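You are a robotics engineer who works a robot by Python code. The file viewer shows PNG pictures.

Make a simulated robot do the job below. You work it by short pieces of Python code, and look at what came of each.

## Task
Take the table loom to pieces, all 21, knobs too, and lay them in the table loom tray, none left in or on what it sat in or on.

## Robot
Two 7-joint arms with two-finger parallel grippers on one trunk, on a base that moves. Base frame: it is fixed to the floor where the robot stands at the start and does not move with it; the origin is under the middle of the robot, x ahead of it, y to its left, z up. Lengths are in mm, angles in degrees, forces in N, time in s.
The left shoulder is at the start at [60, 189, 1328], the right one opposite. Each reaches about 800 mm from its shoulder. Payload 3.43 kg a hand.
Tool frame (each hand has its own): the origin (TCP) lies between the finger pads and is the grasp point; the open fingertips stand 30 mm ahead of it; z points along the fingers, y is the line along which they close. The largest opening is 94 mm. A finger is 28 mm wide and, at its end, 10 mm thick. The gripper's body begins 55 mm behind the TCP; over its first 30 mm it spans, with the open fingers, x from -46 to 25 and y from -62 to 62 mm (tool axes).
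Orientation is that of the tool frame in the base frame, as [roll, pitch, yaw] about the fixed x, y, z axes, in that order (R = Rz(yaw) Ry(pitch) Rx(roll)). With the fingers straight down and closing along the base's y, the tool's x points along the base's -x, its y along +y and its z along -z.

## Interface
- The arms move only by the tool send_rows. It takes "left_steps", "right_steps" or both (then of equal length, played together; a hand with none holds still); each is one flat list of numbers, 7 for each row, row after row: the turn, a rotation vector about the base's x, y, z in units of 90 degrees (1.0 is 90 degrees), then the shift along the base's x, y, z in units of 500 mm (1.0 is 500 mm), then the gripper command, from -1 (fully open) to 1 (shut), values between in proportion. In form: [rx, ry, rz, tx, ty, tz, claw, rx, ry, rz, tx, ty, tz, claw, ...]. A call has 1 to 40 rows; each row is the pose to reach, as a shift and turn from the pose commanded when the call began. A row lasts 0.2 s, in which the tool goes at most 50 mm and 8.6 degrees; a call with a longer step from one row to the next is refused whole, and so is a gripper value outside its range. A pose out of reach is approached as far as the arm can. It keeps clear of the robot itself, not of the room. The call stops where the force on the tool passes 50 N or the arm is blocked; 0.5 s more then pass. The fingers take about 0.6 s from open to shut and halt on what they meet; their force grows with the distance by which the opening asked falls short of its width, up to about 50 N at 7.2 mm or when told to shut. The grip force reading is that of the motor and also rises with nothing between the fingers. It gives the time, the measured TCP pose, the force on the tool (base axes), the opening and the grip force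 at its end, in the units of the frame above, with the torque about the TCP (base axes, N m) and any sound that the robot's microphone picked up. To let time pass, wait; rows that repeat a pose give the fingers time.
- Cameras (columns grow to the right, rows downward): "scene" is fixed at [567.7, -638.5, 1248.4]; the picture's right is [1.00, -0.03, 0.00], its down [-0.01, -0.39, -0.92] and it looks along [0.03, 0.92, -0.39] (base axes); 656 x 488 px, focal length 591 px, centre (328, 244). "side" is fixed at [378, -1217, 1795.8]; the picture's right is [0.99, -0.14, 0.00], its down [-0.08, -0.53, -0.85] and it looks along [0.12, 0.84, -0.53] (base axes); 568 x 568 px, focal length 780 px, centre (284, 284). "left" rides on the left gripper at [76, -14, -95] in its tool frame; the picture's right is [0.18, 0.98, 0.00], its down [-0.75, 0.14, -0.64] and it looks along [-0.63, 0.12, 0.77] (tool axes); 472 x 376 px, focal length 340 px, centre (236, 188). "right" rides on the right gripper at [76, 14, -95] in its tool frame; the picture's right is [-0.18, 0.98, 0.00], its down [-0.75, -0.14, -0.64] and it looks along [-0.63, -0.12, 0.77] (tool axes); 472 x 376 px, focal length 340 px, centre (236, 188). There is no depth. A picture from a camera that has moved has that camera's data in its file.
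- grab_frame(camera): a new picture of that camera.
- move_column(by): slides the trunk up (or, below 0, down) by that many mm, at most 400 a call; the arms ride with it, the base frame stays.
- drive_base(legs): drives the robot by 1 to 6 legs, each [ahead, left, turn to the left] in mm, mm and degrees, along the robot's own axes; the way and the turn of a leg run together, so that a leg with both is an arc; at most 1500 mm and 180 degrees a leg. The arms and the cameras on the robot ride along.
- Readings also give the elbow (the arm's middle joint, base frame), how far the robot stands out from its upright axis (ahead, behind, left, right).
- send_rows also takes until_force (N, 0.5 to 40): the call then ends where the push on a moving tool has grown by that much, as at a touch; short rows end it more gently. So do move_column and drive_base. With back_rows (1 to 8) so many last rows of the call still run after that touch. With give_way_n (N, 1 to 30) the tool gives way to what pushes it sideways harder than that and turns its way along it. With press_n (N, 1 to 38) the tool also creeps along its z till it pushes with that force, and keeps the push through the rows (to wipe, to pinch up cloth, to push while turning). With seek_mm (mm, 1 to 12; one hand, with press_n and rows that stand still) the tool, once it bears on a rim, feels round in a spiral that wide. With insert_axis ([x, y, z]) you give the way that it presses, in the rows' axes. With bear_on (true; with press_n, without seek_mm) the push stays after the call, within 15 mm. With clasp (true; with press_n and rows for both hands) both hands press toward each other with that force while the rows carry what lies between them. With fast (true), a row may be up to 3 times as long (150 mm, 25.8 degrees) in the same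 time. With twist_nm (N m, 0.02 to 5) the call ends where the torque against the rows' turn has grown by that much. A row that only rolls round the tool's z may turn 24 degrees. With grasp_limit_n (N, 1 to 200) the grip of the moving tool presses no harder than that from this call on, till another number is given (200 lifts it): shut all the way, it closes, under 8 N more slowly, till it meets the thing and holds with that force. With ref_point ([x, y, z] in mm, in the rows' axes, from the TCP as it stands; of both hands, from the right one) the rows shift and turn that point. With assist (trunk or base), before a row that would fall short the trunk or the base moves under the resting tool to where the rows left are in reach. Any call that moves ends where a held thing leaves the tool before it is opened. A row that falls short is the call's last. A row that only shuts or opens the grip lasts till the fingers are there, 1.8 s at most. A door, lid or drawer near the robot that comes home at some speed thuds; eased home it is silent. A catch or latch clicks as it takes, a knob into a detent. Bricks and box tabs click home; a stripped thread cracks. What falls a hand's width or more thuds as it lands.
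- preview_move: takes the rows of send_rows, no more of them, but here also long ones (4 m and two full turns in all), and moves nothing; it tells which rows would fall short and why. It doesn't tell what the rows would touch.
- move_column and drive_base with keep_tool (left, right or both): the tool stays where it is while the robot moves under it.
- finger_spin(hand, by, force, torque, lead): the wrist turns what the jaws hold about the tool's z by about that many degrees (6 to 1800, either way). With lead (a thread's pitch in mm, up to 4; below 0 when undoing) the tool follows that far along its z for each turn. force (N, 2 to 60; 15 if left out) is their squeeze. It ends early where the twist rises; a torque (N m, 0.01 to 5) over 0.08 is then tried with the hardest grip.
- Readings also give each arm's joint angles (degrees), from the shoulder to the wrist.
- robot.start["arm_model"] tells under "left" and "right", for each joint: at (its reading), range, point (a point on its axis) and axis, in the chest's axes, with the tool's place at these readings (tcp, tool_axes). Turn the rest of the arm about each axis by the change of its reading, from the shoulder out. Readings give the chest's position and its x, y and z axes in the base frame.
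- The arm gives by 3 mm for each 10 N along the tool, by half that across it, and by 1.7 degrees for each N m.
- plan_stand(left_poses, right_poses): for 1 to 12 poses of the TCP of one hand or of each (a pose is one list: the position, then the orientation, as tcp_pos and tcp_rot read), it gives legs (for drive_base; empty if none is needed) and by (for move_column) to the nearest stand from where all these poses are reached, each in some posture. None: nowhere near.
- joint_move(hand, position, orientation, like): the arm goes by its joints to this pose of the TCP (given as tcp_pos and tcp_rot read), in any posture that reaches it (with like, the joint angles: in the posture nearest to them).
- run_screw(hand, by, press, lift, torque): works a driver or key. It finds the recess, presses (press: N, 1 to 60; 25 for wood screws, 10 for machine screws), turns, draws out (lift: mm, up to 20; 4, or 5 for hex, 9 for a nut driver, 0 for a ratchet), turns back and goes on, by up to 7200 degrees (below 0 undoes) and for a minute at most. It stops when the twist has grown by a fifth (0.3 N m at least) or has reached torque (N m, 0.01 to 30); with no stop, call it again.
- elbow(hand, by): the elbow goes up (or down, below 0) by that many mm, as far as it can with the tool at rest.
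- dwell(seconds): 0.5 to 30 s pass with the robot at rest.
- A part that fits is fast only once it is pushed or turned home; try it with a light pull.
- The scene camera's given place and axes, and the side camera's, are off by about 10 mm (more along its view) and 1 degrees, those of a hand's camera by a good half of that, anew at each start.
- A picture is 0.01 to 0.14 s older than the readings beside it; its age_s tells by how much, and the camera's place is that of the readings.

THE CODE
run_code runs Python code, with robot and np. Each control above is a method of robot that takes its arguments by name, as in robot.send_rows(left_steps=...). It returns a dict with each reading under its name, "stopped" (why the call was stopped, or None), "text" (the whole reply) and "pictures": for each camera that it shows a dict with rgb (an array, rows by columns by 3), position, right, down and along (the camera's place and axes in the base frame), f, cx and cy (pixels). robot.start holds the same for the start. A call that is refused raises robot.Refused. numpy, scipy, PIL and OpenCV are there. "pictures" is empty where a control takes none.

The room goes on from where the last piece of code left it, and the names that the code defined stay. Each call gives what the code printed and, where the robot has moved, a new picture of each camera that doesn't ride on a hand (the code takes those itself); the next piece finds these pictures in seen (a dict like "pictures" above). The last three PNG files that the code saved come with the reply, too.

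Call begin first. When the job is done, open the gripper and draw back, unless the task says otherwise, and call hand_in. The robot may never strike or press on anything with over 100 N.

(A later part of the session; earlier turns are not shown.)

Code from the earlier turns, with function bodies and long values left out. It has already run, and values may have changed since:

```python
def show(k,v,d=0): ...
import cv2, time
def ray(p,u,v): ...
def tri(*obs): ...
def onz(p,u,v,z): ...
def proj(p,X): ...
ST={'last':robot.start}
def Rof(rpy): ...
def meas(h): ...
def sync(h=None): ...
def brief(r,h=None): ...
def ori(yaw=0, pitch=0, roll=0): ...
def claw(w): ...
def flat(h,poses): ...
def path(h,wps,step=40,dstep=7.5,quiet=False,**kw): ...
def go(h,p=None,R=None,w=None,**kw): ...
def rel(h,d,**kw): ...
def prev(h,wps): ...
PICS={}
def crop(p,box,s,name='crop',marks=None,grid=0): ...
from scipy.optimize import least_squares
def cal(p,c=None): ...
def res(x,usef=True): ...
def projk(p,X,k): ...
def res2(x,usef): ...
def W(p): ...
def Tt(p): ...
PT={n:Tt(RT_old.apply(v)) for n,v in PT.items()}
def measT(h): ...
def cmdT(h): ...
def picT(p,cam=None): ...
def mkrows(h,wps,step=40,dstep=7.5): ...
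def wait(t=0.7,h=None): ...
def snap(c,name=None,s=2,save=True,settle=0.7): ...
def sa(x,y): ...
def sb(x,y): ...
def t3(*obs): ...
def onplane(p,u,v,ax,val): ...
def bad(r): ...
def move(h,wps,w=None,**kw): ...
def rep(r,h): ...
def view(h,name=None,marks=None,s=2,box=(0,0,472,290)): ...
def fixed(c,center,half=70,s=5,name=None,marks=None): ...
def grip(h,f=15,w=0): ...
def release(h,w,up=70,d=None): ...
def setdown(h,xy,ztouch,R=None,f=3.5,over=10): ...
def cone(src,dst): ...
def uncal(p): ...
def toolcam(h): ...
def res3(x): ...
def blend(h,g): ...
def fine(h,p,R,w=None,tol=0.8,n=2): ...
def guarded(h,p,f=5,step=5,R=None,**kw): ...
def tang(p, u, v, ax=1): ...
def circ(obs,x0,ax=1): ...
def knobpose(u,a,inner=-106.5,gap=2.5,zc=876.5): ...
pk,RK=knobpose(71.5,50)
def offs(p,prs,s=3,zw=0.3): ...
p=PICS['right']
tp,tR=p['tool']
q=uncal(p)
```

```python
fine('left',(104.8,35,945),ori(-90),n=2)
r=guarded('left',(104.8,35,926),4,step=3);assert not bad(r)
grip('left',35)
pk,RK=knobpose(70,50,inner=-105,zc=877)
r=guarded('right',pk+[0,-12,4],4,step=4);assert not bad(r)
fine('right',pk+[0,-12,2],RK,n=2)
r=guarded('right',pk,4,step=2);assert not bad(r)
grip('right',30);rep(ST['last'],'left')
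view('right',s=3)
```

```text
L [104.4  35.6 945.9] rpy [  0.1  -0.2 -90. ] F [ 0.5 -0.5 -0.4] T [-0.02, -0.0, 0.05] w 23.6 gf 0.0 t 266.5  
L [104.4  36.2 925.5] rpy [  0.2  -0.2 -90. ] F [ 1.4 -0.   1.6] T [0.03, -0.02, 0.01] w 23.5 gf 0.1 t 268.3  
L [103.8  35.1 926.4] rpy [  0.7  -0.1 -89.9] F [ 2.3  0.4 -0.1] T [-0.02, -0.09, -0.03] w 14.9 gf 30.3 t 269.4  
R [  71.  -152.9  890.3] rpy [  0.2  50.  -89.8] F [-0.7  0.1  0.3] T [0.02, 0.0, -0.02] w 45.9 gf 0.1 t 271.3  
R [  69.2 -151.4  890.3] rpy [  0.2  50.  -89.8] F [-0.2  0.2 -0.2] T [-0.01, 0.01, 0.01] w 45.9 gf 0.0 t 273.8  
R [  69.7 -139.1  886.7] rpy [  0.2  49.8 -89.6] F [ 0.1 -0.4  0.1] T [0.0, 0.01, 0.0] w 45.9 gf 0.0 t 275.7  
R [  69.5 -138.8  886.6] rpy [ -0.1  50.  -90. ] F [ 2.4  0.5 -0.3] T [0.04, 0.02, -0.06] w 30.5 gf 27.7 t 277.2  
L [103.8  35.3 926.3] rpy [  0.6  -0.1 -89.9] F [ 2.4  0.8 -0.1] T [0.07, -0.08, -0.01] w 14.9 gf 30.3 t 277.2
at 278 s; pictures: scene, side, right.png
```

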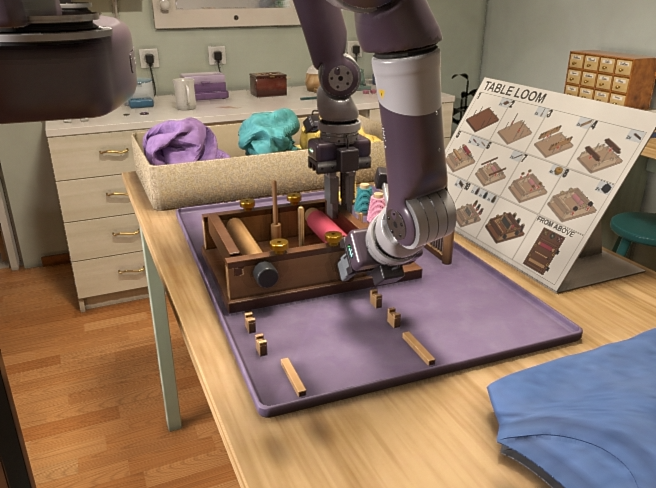

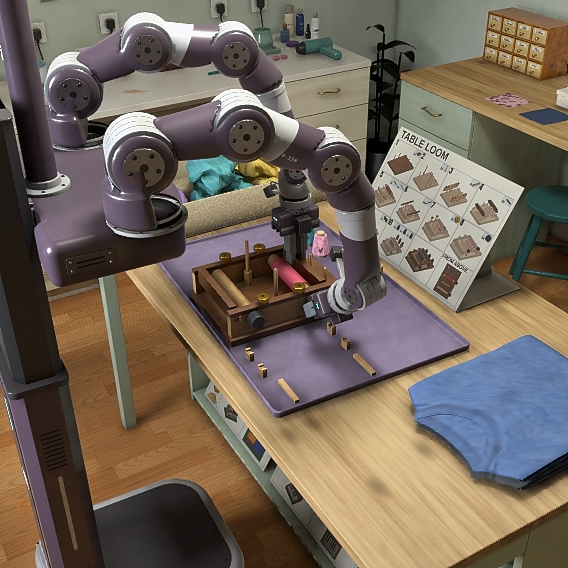

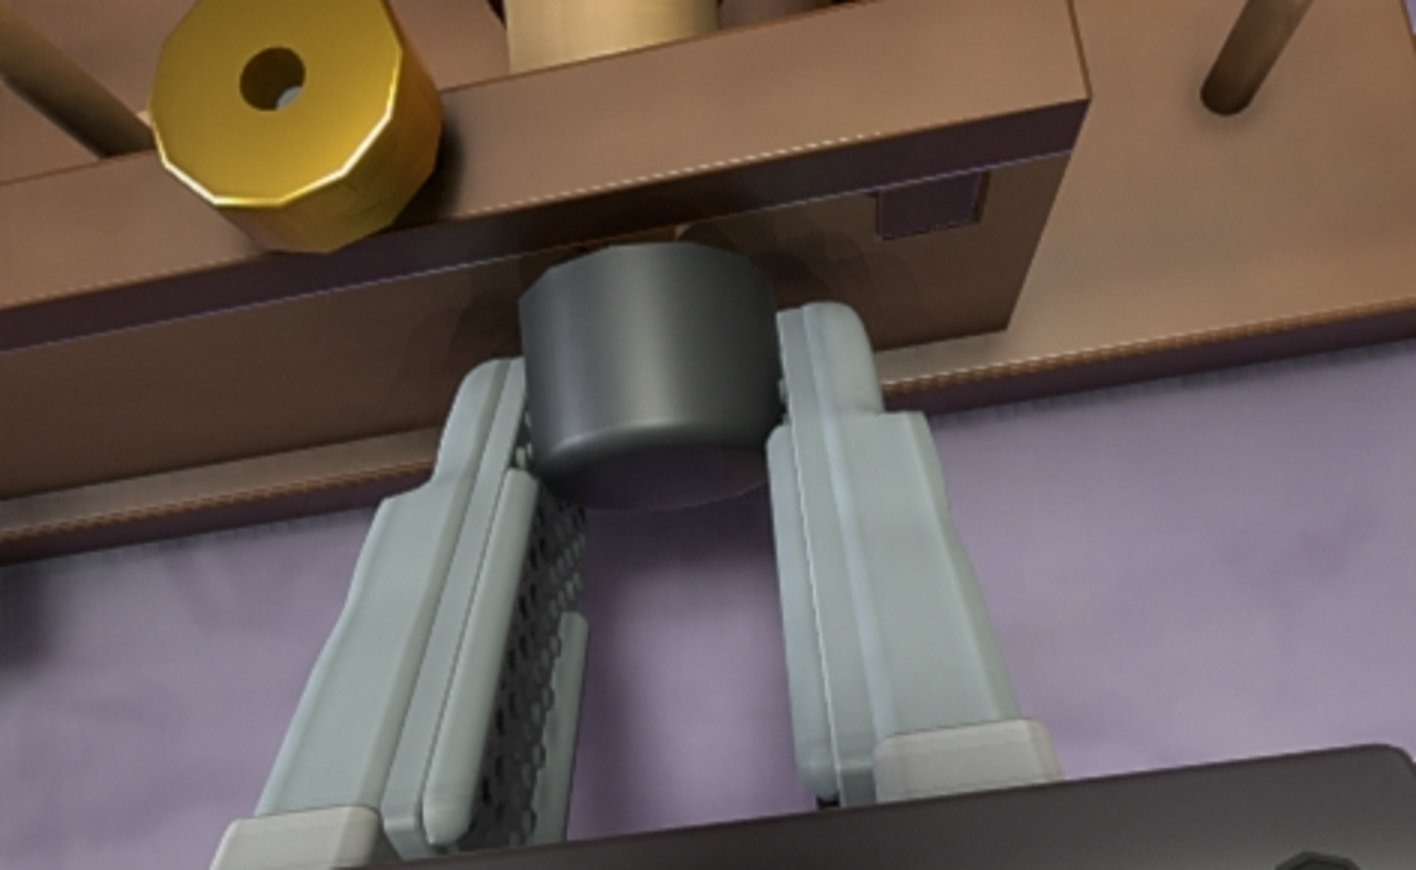

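```python
r=guarded('right',cmdT('right')[0]+[0.3,-12,0],15,step=1.5)
rep(r,'left')
view('right',s=2)
```

```text
R [  70.1 -151.   887.3] rpy [ -0.1  50.  -90. ] F [-0.6 -0.3 -0.3] T [0.03, 0.04, 0.05] w 30.5 gf 27.6 t 279.8  heard: pop
L [103.7  35.3 926.3] rpy [  0.7  -0.1 -89.9] F [1.2 1.  0.3] T [-0.07, -0.06, -0.03] w 14.9 gf 29.9 t 279.8  heard: pop
at 280 s; pictures: scene, side, right.png
```

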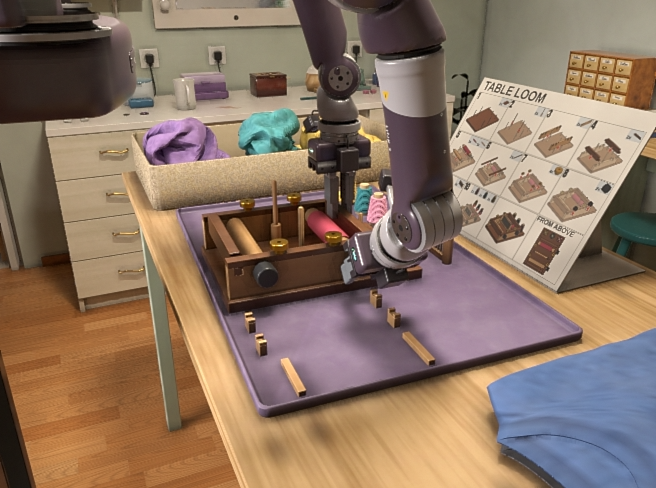

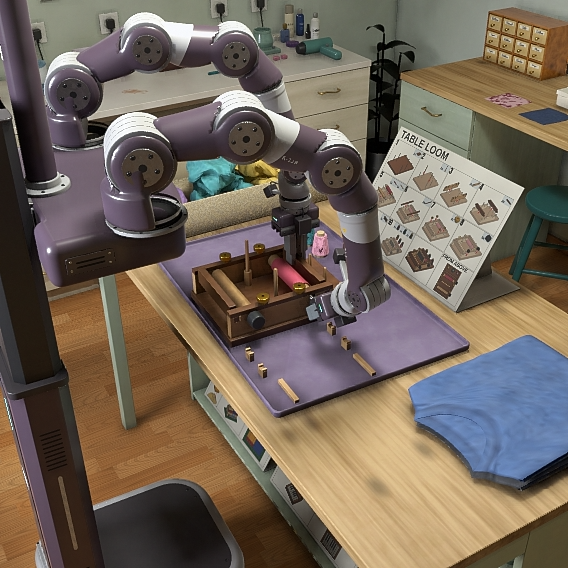

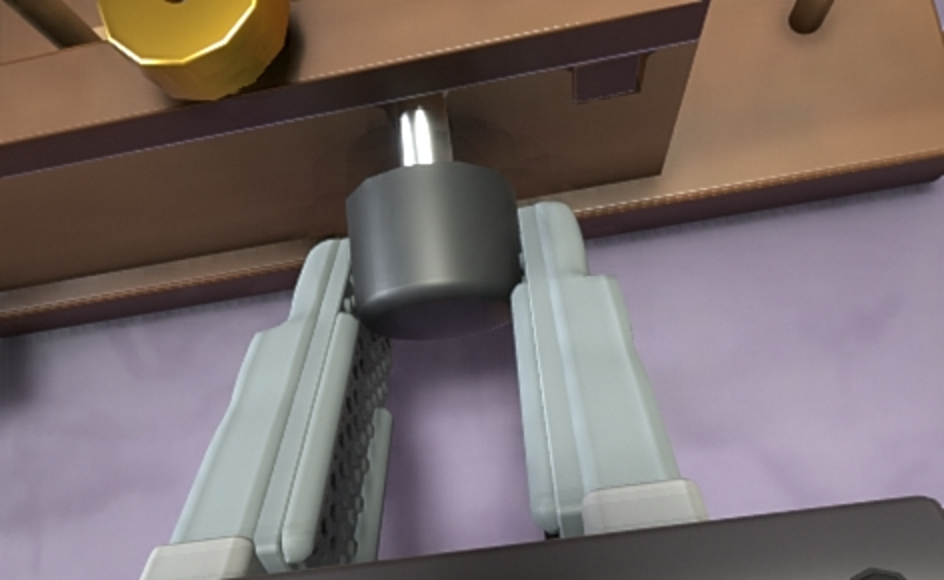

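```python
r=guarded('right',cmdT('right')[0]+[0,-22,0],8,step=3);assert not bad(r)
view('right','a')
RP=ori(0,40)
wps=[(cmdT('right')[0]+[0,-20,70],RK),((100,-230,970),ori(-90,0)),((200,-270,960),RP),((245,-290,890),RP)]
prev('right',wps+[((245,-290,857),RP)])
```

```text
R [  71.3 -173.   886.8] rpy [ -0.2  50.1 -90.1] F [-0.2  0.3  0. ] T [0.02, -0.02, -0.01] w 30.5 gf 27.2 t 282.3  
right hand would fall short: row 9, 10 (row 9: joint 3 at its end (1 is at the shoulder); short by 16.0 mm and 15.0 degrees; another posture of the arm reaches the last pose; with assist the robot looks for a place from which the rows are in reach)
at 283 s; pictures: scene, side, a.png
```

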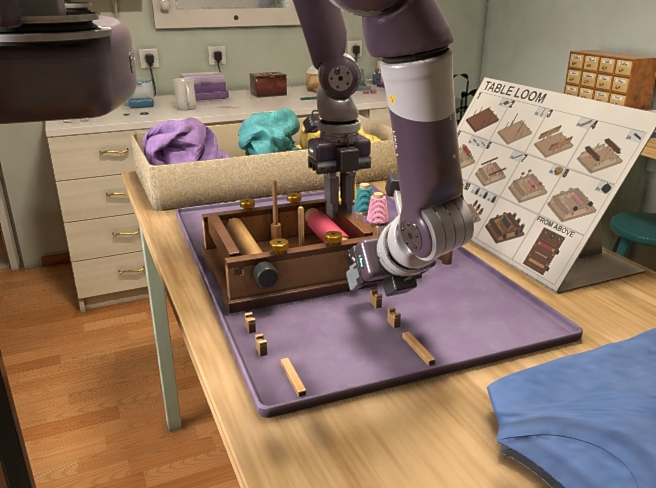

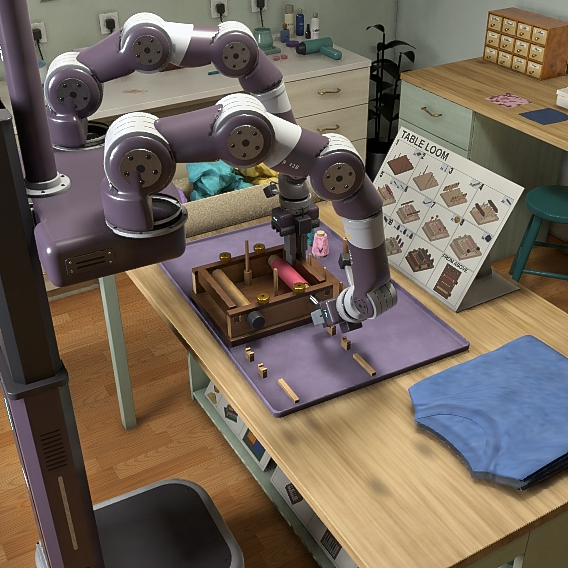

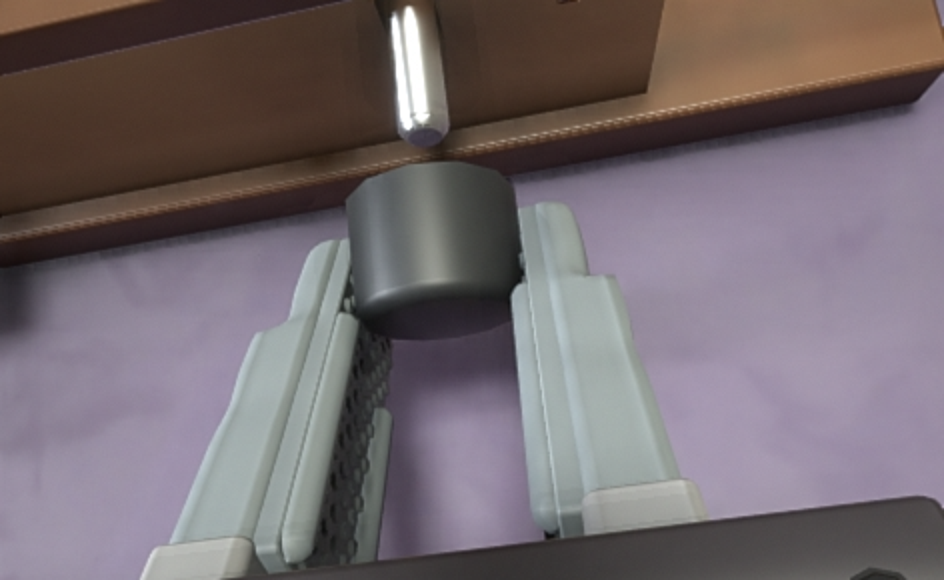

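```python
def shoulder(h):
    r=ST['last'];ax=np.array(r['chest axes']);c=np.array(r['chest position'])
    return Tt(c+ax[0]*58.2+ax[1]*(187.5 if h=='left' else -190.2))
def azim(h,p):
    d=np.array(p[:2])-shoulder(h)[:2];return np.degrees(np.arctan2(d[1],d[0])),d/np.linalg.norm(d)
def leanroute(h,dst,pitch,z1=970,z2=890,back=130):
    az,e=azim(h,dst);a=np.array(dst[:2])-e*back
    return [((a[0],a[1],z1),ori(az,0)),((dst[0]-e[0]*30,dst[1]-e[1]*30,z1-20),ori(az,pitch)),((dst[0],dst[1],z2),ori(az,pitch))]
lr=leanroute('right',(245,-290),40);RP=lr[-1][1]
wps=[(cmdT('right')[0]+[0,-20,70],RK),((100,-240,970),ori(-90,0))]+lr
print(shoulder('right'));prev('right',wps+[((245,-290,857),RP)])
```

```text
[-300.  -214.  1325.3]
every row is in reach
at 283 s; pictures: scene, side
```

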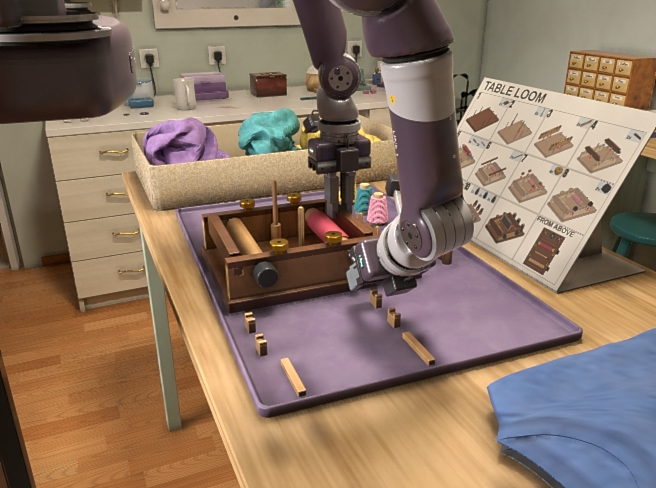

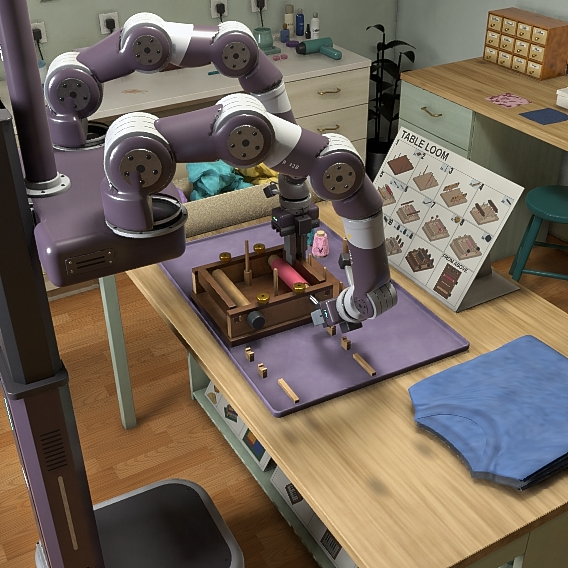

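```python
move('right',wps,step=30)
r=setdown('right',(245,-290),859,RP)
view('right');fixed('scene',(245,-290,850),half=70,s=6)
```

```text
R [ 246.3 -291.4  869.6] rpy [  0.2 -39.8  -7.8] F [ 0.5 -0.3  0.5] T [-0.01, 0.01, -0.01] w 30.5 gf 27.9 t 291.8  
R [ 245.5 -293.7  856.8] rpy [  0.2 -39.8  -7.8] F [ 0.5 -0.1  0. ] T [0.03, 0.03, -0.02] w 30.5 gf 27.2 t 294.1 STOP:stopped in row 9 (right hand): the force on the tool changed by as much as was asked
at 295 s; pictures: scene, side, right.png, scene.png
```

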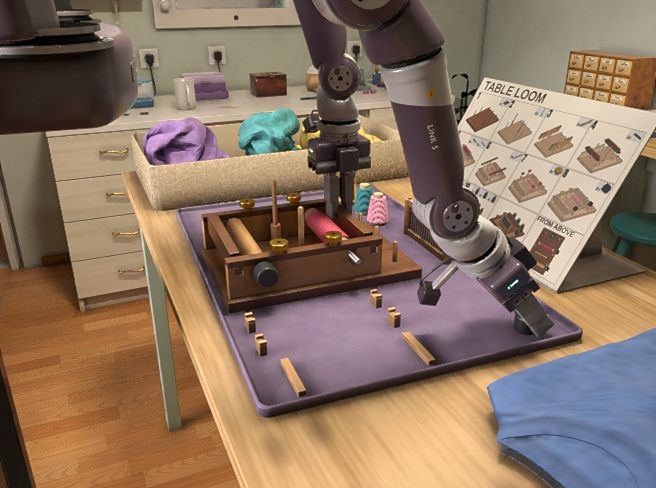

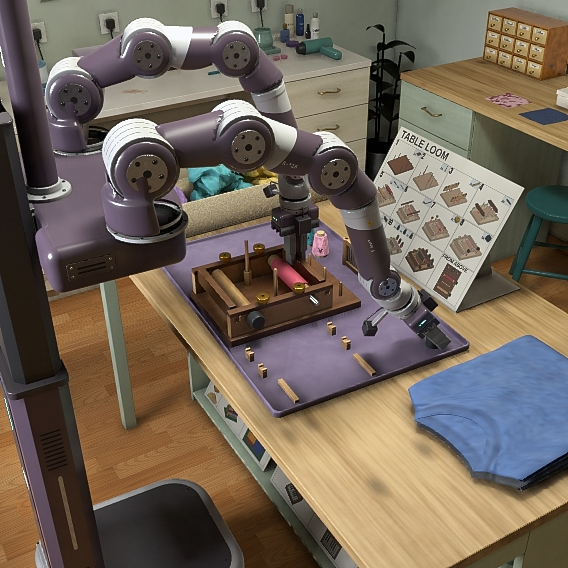

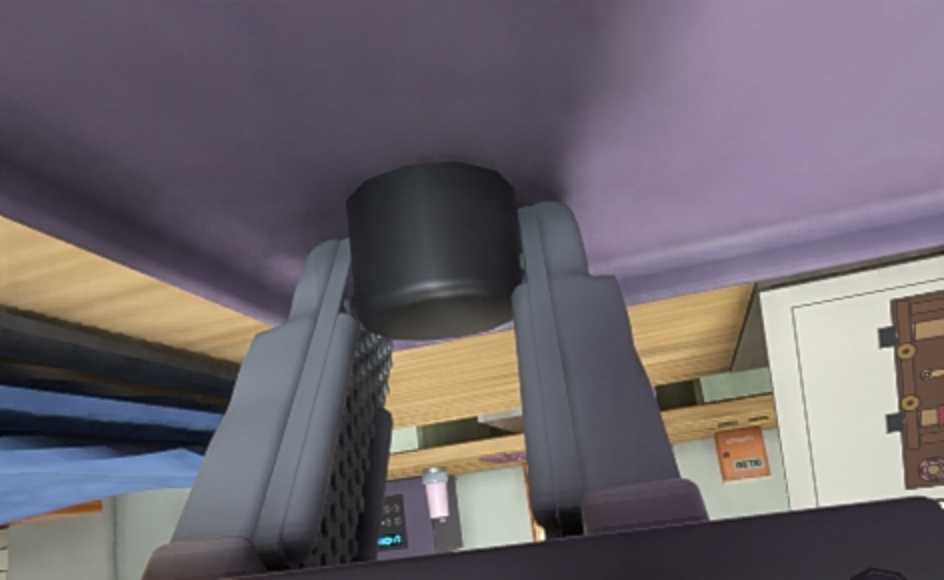

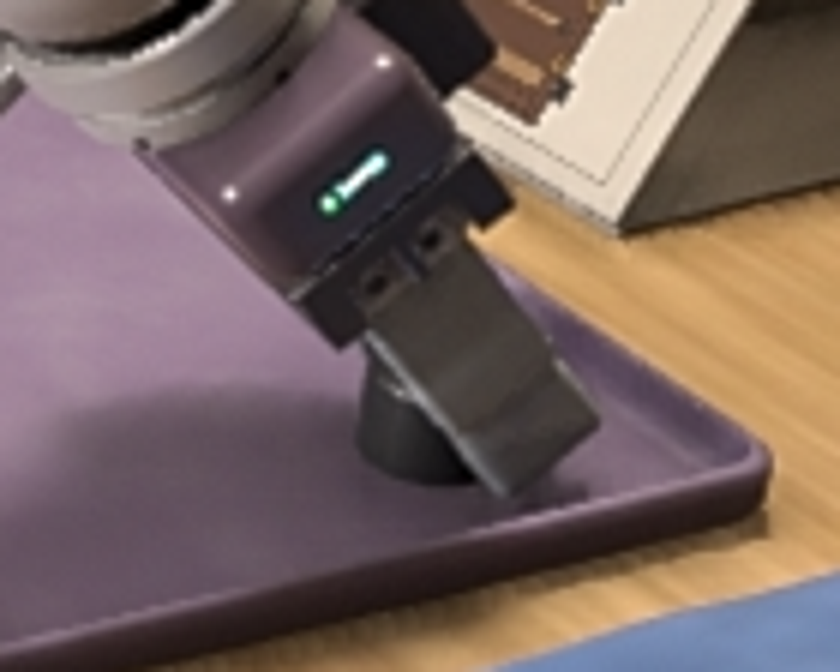

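```python
release('right',42,d=(-15,0,70))
view('right','a')
lr=leanroute('right',(245,-290),40)
move('right',[lr[1],lr[0],((40,-260,1000),ori(-90,0),46)],step=35)
release('left',24,up=90)
move('left',[((60,130,1040),ori(-90),24),((-105,100,1030),ori(-90),24),((-105,35,990),ori(-90),24)])
fine('left',(-105.3,35,950),ori(-90),n=2)
view('left',marks=[(-98.3,v,904) for v in(-60,-30,0,30,60)]+[(-112.3,v,904) for v in(-60,-30,0,30,60)])
pk,RK=knobpose(-70,50,inner=-105,zc=877)
move('right',[(pk+[0,-50,70],RK),(pk+[0,-25,25],RK)])
fine('right',pk+[0,-25,25],RK,n=2)
view('right',marks=[(-70,-127,892),(-70,-105,892),(-85.5,-127,876.5),(-54.5,-127,876.5),PT['NR'],PT['NRo']],s=3)
```

```text
R [ 245.7 -294.   856.4] rpy [  0.2 -39.7  -7.8] F [ 0.4 -0.1  0. ] T [0.01, 0.04, -0.03] w 41.4 gf 0.0 t 295.8  
R [ 230.4 -290.4  927.8] rpy [  0.2 -39.7  -7.8] F [-0.4 -0.5  0.1] T [-0.01, 0.01, 0.01] w 41.4 gf 0.0 t 298.4  
L [104.5  35.2 926.2] rpy [  0.5   0.1 -90. ] F [-0.1  0.6 -0.3] T [-0.01, -0.02, 0.0] w 24.0 gf 0.0 t 303.8  
L [ 104.4   36.  1016.1] rpy [  0.6   0.1 -89.9] F [-0.2 -0.  -0.3] T [-0.0, -0.04, 0.02] w 24.0 gf 0.1 t 306.8  
L [-106.4   34.1  949.8] rpy [  0.   -0.2 -89.9] F [-0.6 -0.2  0.4] T [0.04, -0.01, 0.0] w 24.0 gf 0.2 t 312.3  
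R [ -68.8 -163.5  911.9] rpy [ -0.3  50.3 -90. ] F [ 0.2 -0.4 -0.6] T [0.02, -0.01, -0.01] w 45.4 gf 0.1 t 317.4
at 318 s; pictures: scene, side, a.png, left.png, right.png
```

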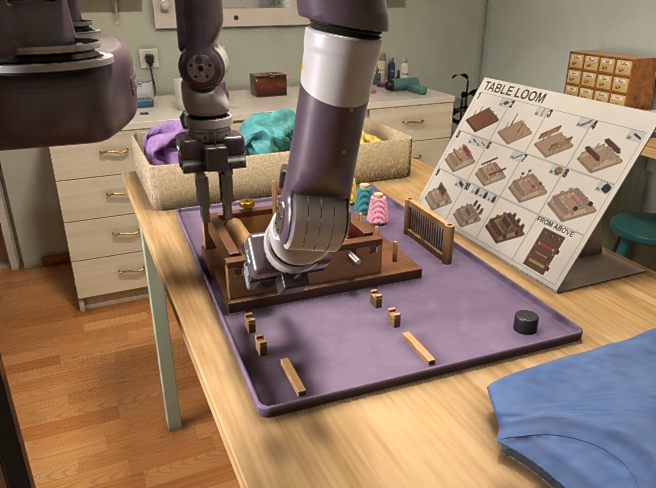

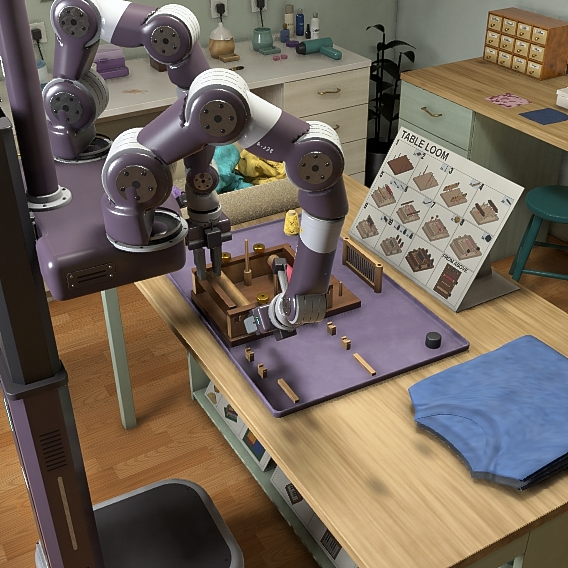

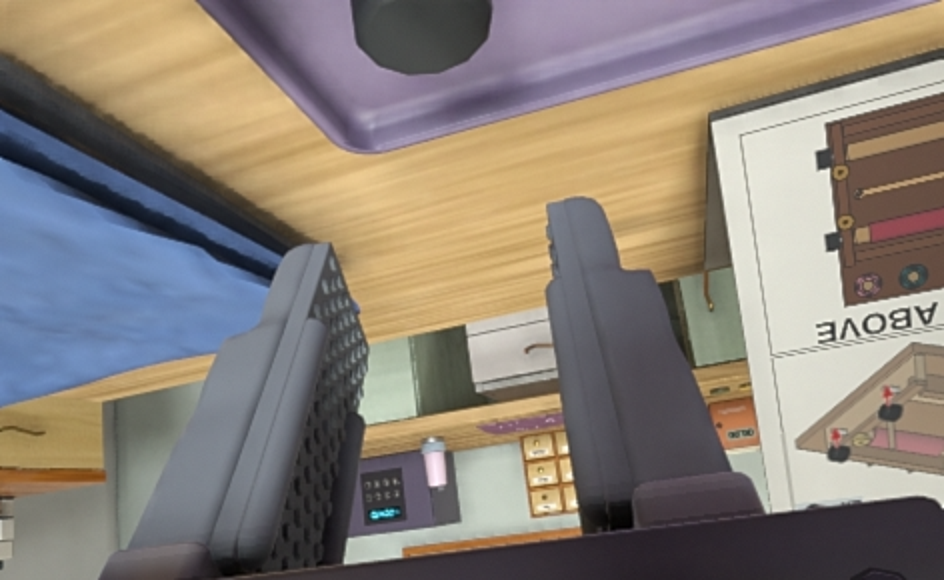

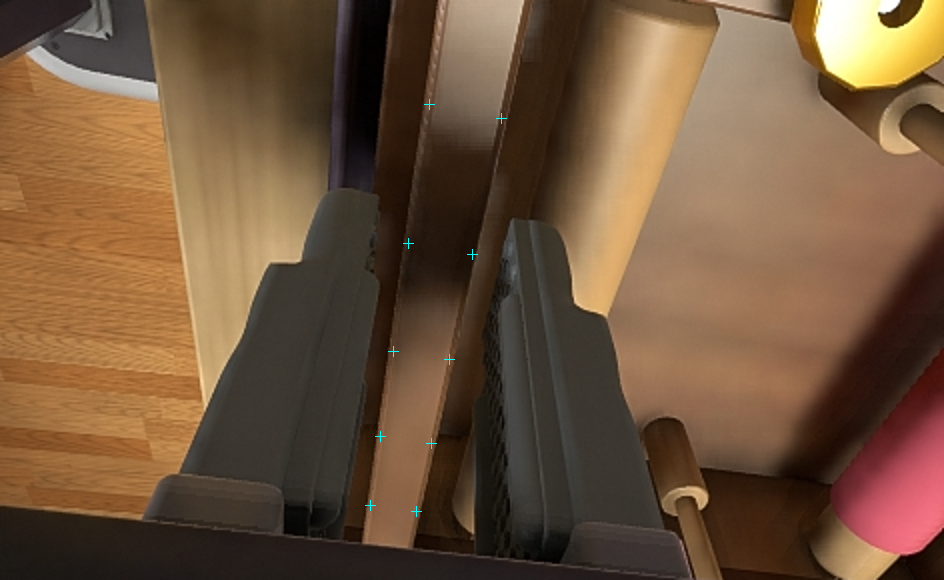

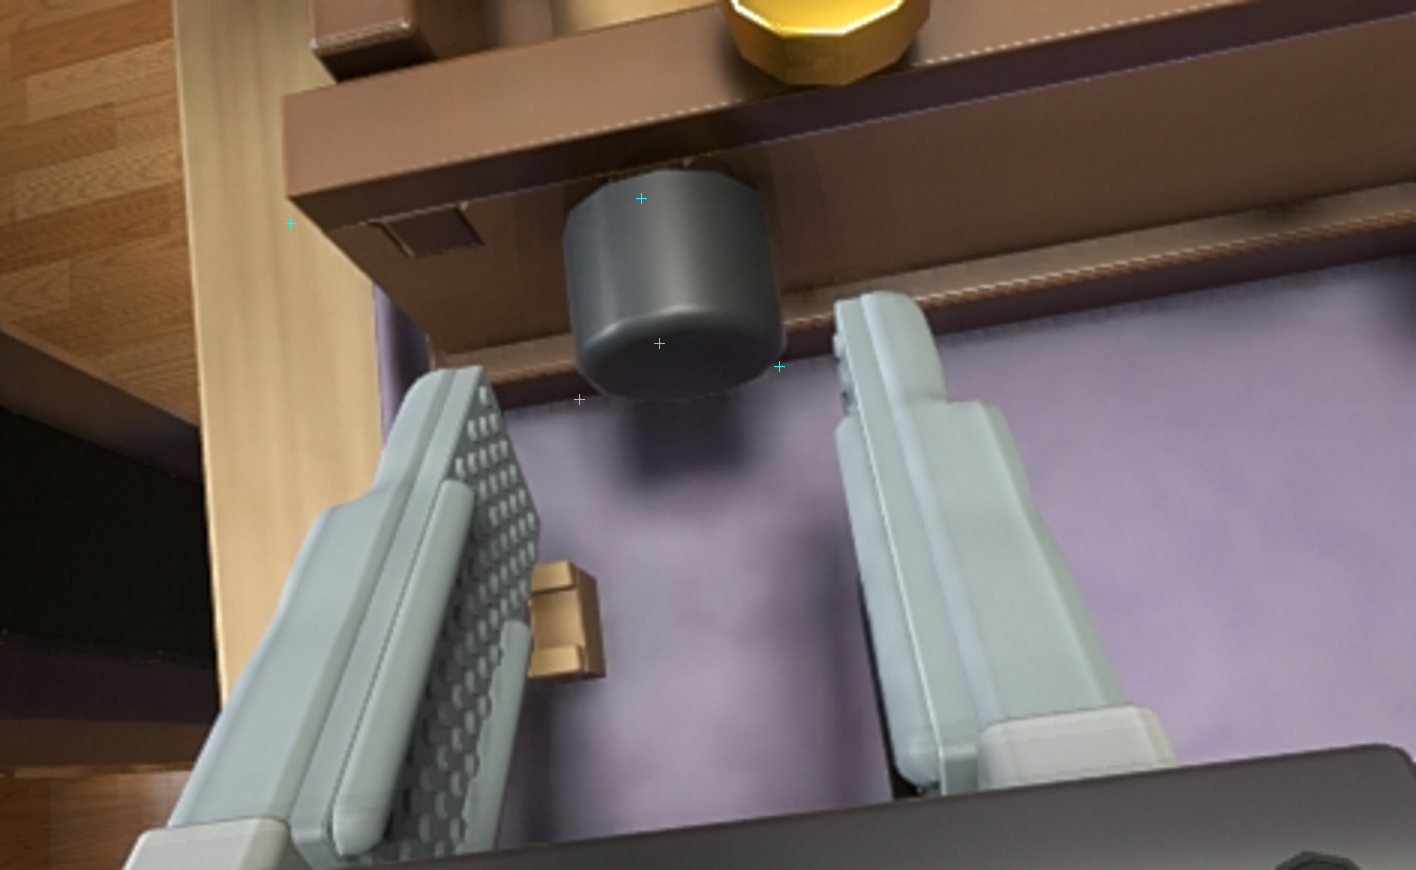

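```python
r=guarded('left',(-105.3,35,926),4,step=3);assert not bad(r)
grip('left',35)
pk,RK=knobpose(-69.4,50,inner=-105,zc=877)
r=guarded('right',pk+[0,-12,3],4,step=4);assert not bad(r)
r=guarded('right',pk,4,step=2);assert not bad(r)
w=grip('right',30);assert 27<w<34
r=guarded('right',cmdT('right')[0]+[0,-12,0],15,step=1.5);assert not bad(r)
r=guarded('right',cmdT('right')[0]+[0,-22,0],8,step=3);assert not bad(r)
view('right')
lr=leanroute('right',(245,-232),40);RP=lr[-1][1]
wps=[(cmdT('right')[0]+[0,-20,70],RK),((40,-240,980),ori(-90,0))]+lr
prev('right',wps+[((245,-232,857),RP)])
```

```text
L [-105.1   34.9  924.3] rpy [ -0.1  -0.2 -89.9] F [-0.1 -0.6 -0.4] T [0.03, 0.04, 0.0] w 24.0 gf 0.1 t 319.9  
L [-104.9   34.9  924.8] rpy [ -0.1  -0.1 -90.1] F [-0.5  0.1  1.6] T [-0.06, 0.03, 0.01] w 15.0 gf 31.6 t 321.9  
R [ -68.2 -151.3  891.4] rpy [ -0.2  50.3 -90. ] F [ 0.4  0.6 -0.1] T [0.0, 0.0, 0.0] w 45.4 gf 0.1 t 323.7  
R [ -69.3 -138.8  887. ] rpy [ -0.2  50.2 -90. ] F [-0.5  0.1 -0.7] T [-0.03, 0.0, 0.02] w 45.4 gf 0.2 t 325.6  
R [ -69.4 -139.1  886.7] rpy [  0.1  50.3 -89.8] F [ 0.4  0.6 -0.3] T [-0.01, 0.0, 0.0] w 30.6 gf 28.1 t 327.1  
R [ -69.6 -149.2  888.7] rpy [  0.1  50.3 -89.8] F [-0.1  0.9 -0.6] T [-0.02, -0.0, 0.01] w 30.6 gf 28.4 t 329.0  heard: pop
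R [ -70.  -171.7  887.1] rpy [  0.1  50.2 -89.7] F [ 0.1  0.6 -0.3] T [0.02, 0.0, 0.0] w 30.6 gf 28.6 t 330.9  
every row is in reach
at 331 s; pictures: scene, side, right.png
```

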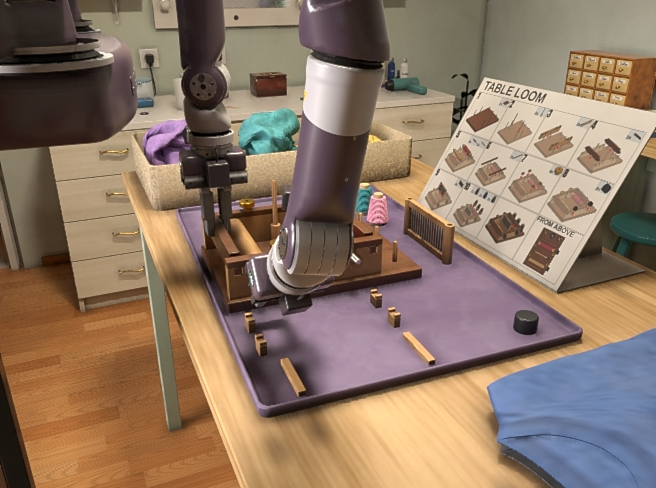

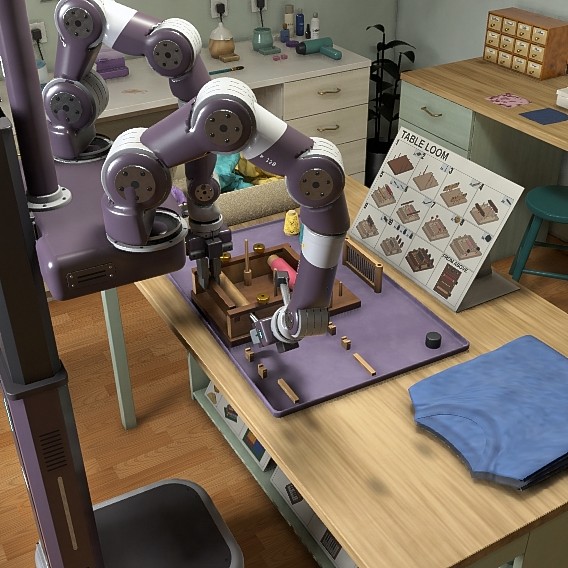

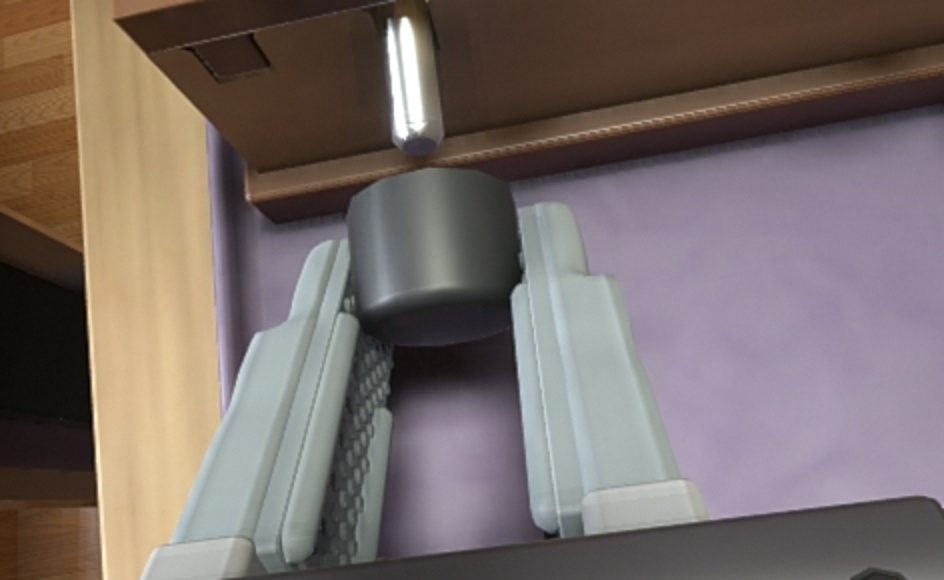

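```python
move('right',wps,step=30)
r=setdown('right',(245,-232),858,RP)
release('right',42,d=(-15,0,70))
move('right',[lr[1],lr[0],((60,-160,1010),ori(0,0),40),((42,-95,1000),ori(0,0),40)],step=35)
fine('right',(42,-95,975),ori(0),n=2)
view('right',marks=[PT['FR'],PT['FRo'],PT['bFR']],s=3)
fixed('scene',(42,-95,915),half=45,s=10,marks=[(42,-95,900),(42,-95,916)])
```

```text
R [ 244.7 -231.5  866.8] rpy [  0.1 -40.2  -1.9] F [0.8 0.1 0.2] T [0.02, -0.02, -0.01] w 30.5 gf 28.2 t 340.8  
R [ 243.7 -233.9  856.4] rpy [  0.1 -40.2  -1.9] F [ 0.7 -0.4 -0.3] T [0.03, 0.01, -0.01] w 30.5 gf 27.5 t 342.7 STOP:stopped in row 7 (right hand): the force on the tool changed by as much as was asked 
R [ 243.5 -233.9  856.4] rpy [  0.2 -40.1  -1.9] F [-0.  -0.7  0.5] T [-0.03, -0.03, 0.03] w 42.6 gf 0.0 t 343.9  
R [ 229.7 -234.1  928.3] rpy [  0.2 -40.1  -1.9] F [-0.1 -0.2  0.4] T [0.01, -0.0, -0.02] w 42.6 gf 0.0 t 346.5  
R [ 42.6 -95.9 974.6] rpy [ 0.1  0.3 -0. ] F [-0.6  0.4  0. ] T [-0.03, -0.01, 0.01] w 40.2 gf 0.0 t 351.9
at 352 s; pictures: scene, side, right.png, scene.png
```

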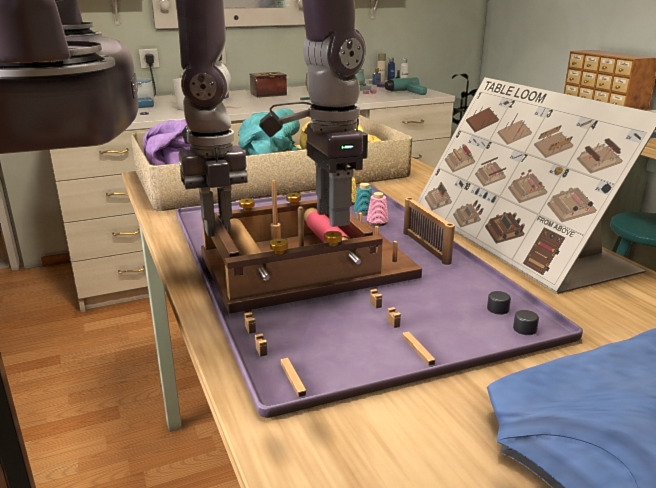

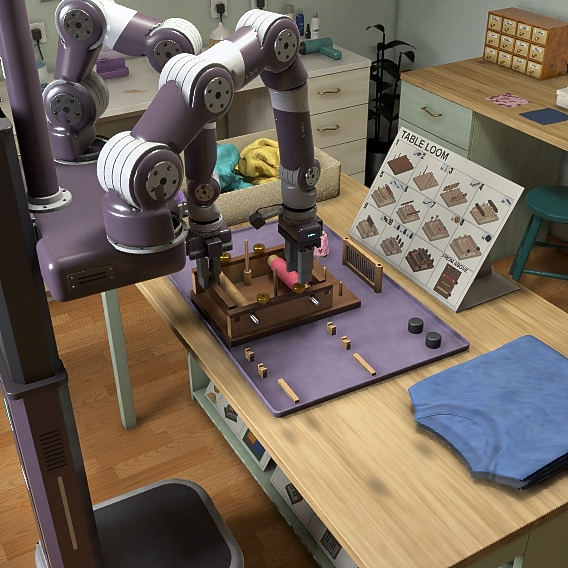

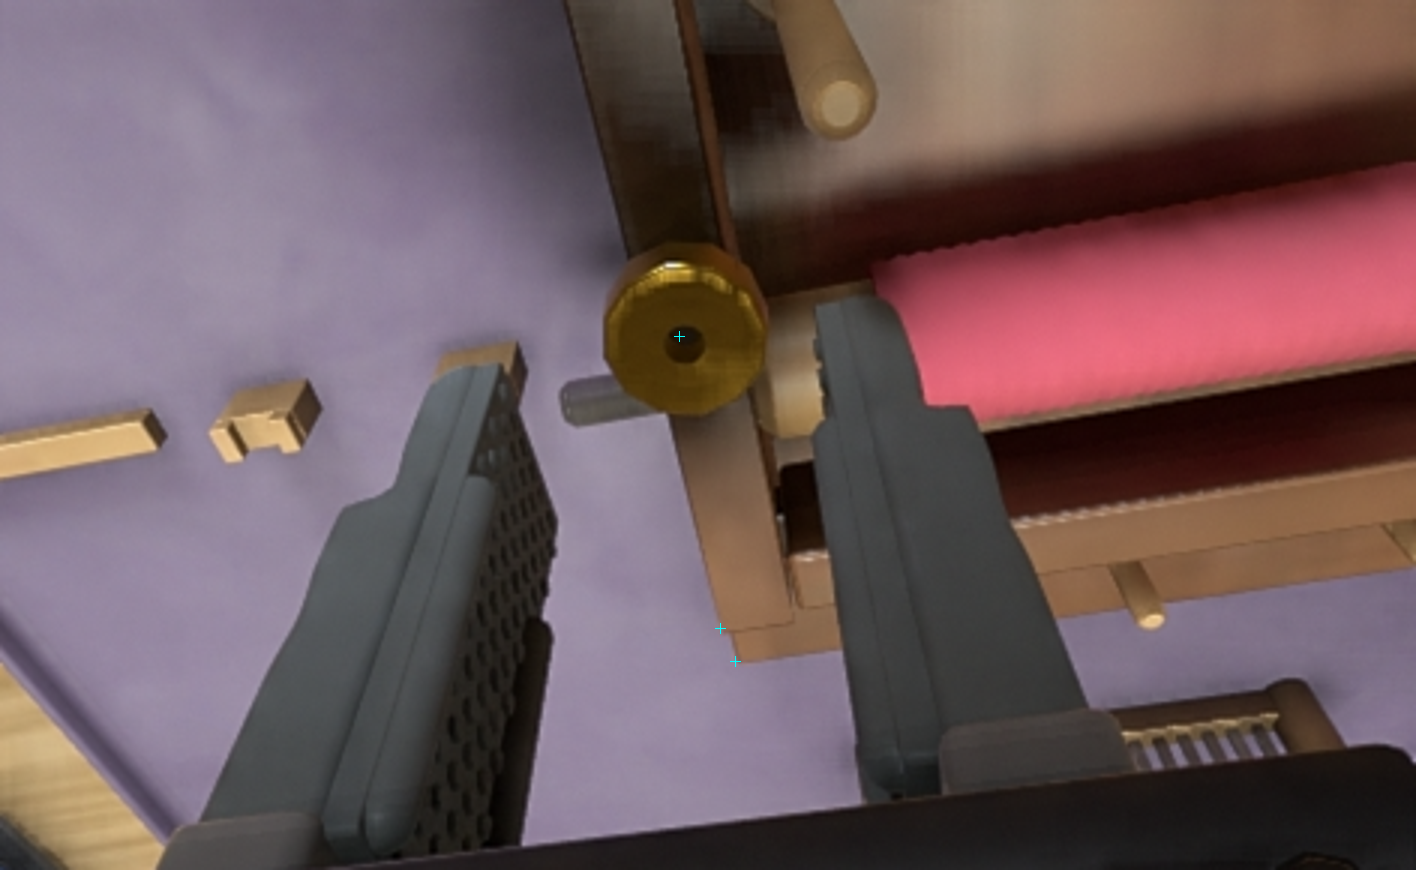

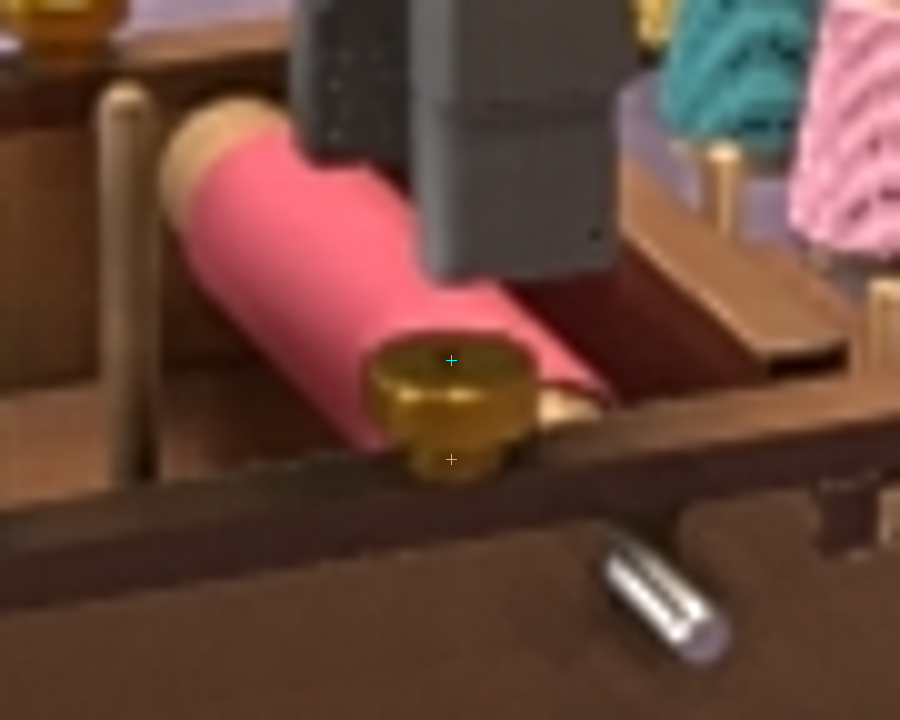

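```python
r=guarded('right',(42.5,-94.8,937),4,step=3);assert not bad(r)
grip('right',15)
view('right','a')
r=robot.finger_spin(hand='right',by=-360,force=15,lead=-1.0);ST['last']=r;rep(r,'right');rep(r,'left')
view('right','b')
```

```text
R [ 43.2 -96.3 936.9] rpy [ 0.  -0.1 -0. ] F [-0.  -0.6 -0.5] T [0.02, 0.03, 0.0] w 40.2 gf 0.1 t 356.0  
R [ 43.2 -95.2 938.2] rpy [ 0.2 -0.1 -0. ] F [0.1 4.1 2. ] T [0.08, -0.01, -0.03] w 26.1 gf 13.6 t 357.9  
R [ 43.  -95.6 939. ] rpy [ 0.3 -0.1  0.7] F [0.1 0.2 0.2] T [0.04, 0.02, 0.01] w 41.4 gf 0.0 t 391.1  fingers rolled: -360.0 strokes: 4
L [-104.6   35.9  924.3] rpy [ -0.2  -0.  -90. ] F [0.2 0.5 0.5] T [0.02, -0.04, 0.02] w 15.0 gf 31.6 t 391.1  fingers rolled: -360.0 strokes: 4
at 392 s; pictures: scene, side, a.png, b.png
```

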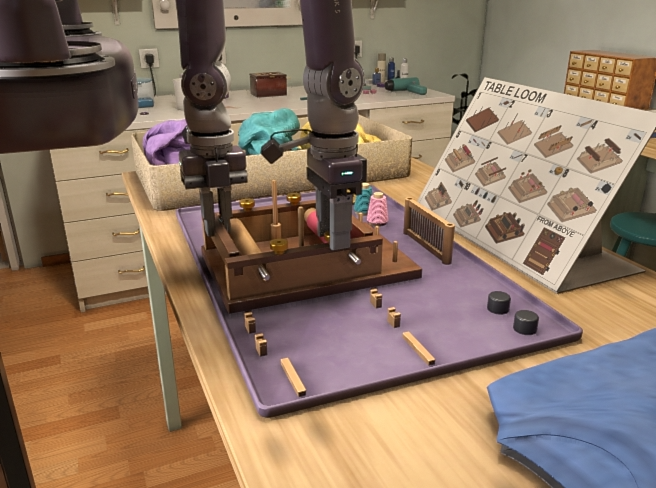

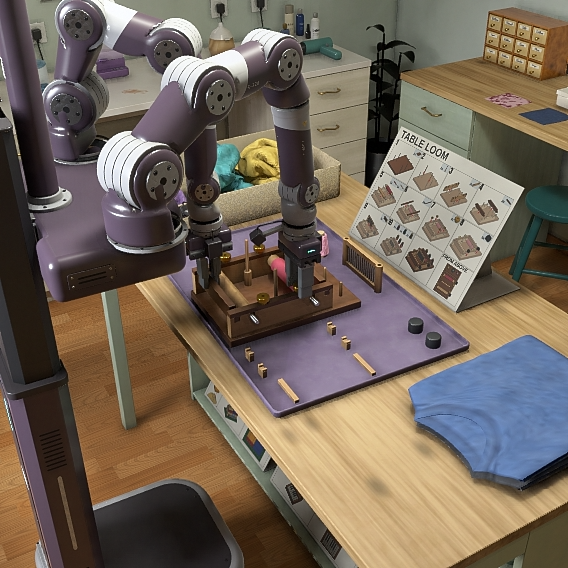

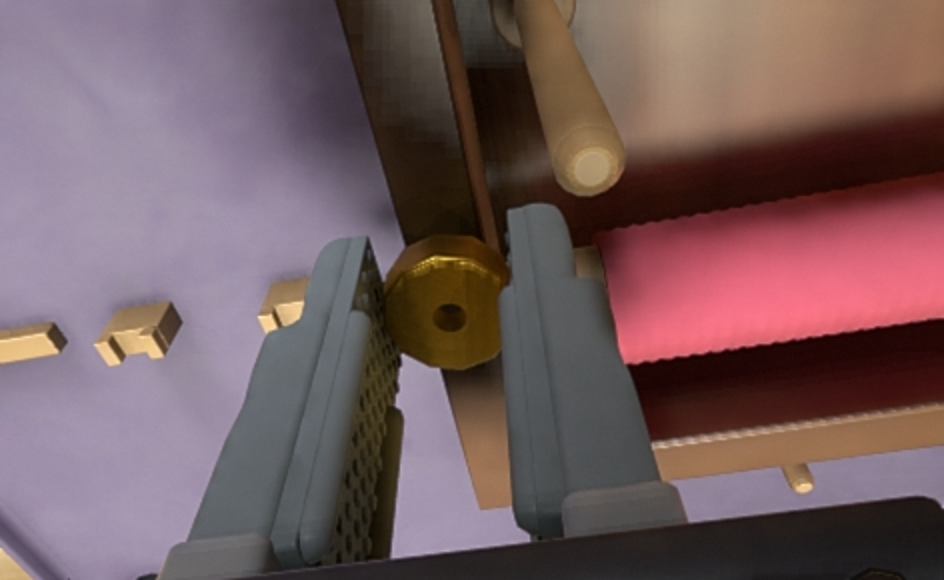

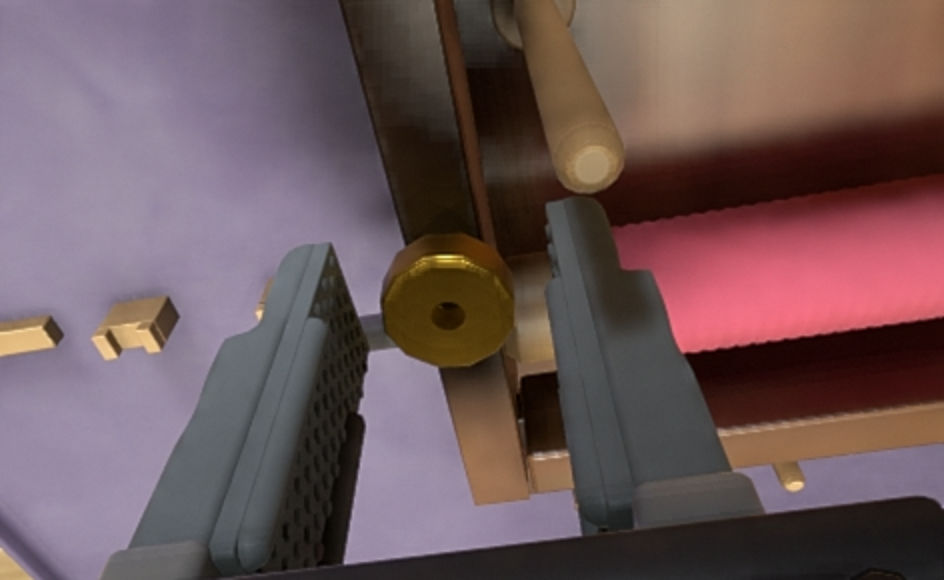

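```python
t0=time.time()
r=robot.finger_spin(hand='right',by=-1800,force=15,lead=-1.0);ST['last']=r;rep(r,'right');print(time.time()-t0)
view('right','b');fixed('scene',(42,-95,915),half=45,s=8,marks=[(42,-95,900),(42,-95,916)])
```

```text
R [ 43.6 -94.5 942.1] rpy [  0.1  -0.4 172.1] F [ 0.9 -0.   1. ] T [0.01, -0.0, -0.02] w 38.6 gf 0.1 t 464.3  fingers rolled: -1070.0 strokes: 7
218.29479598999023
at 465 s; pictures: scene, side, b.png, scene.png
```

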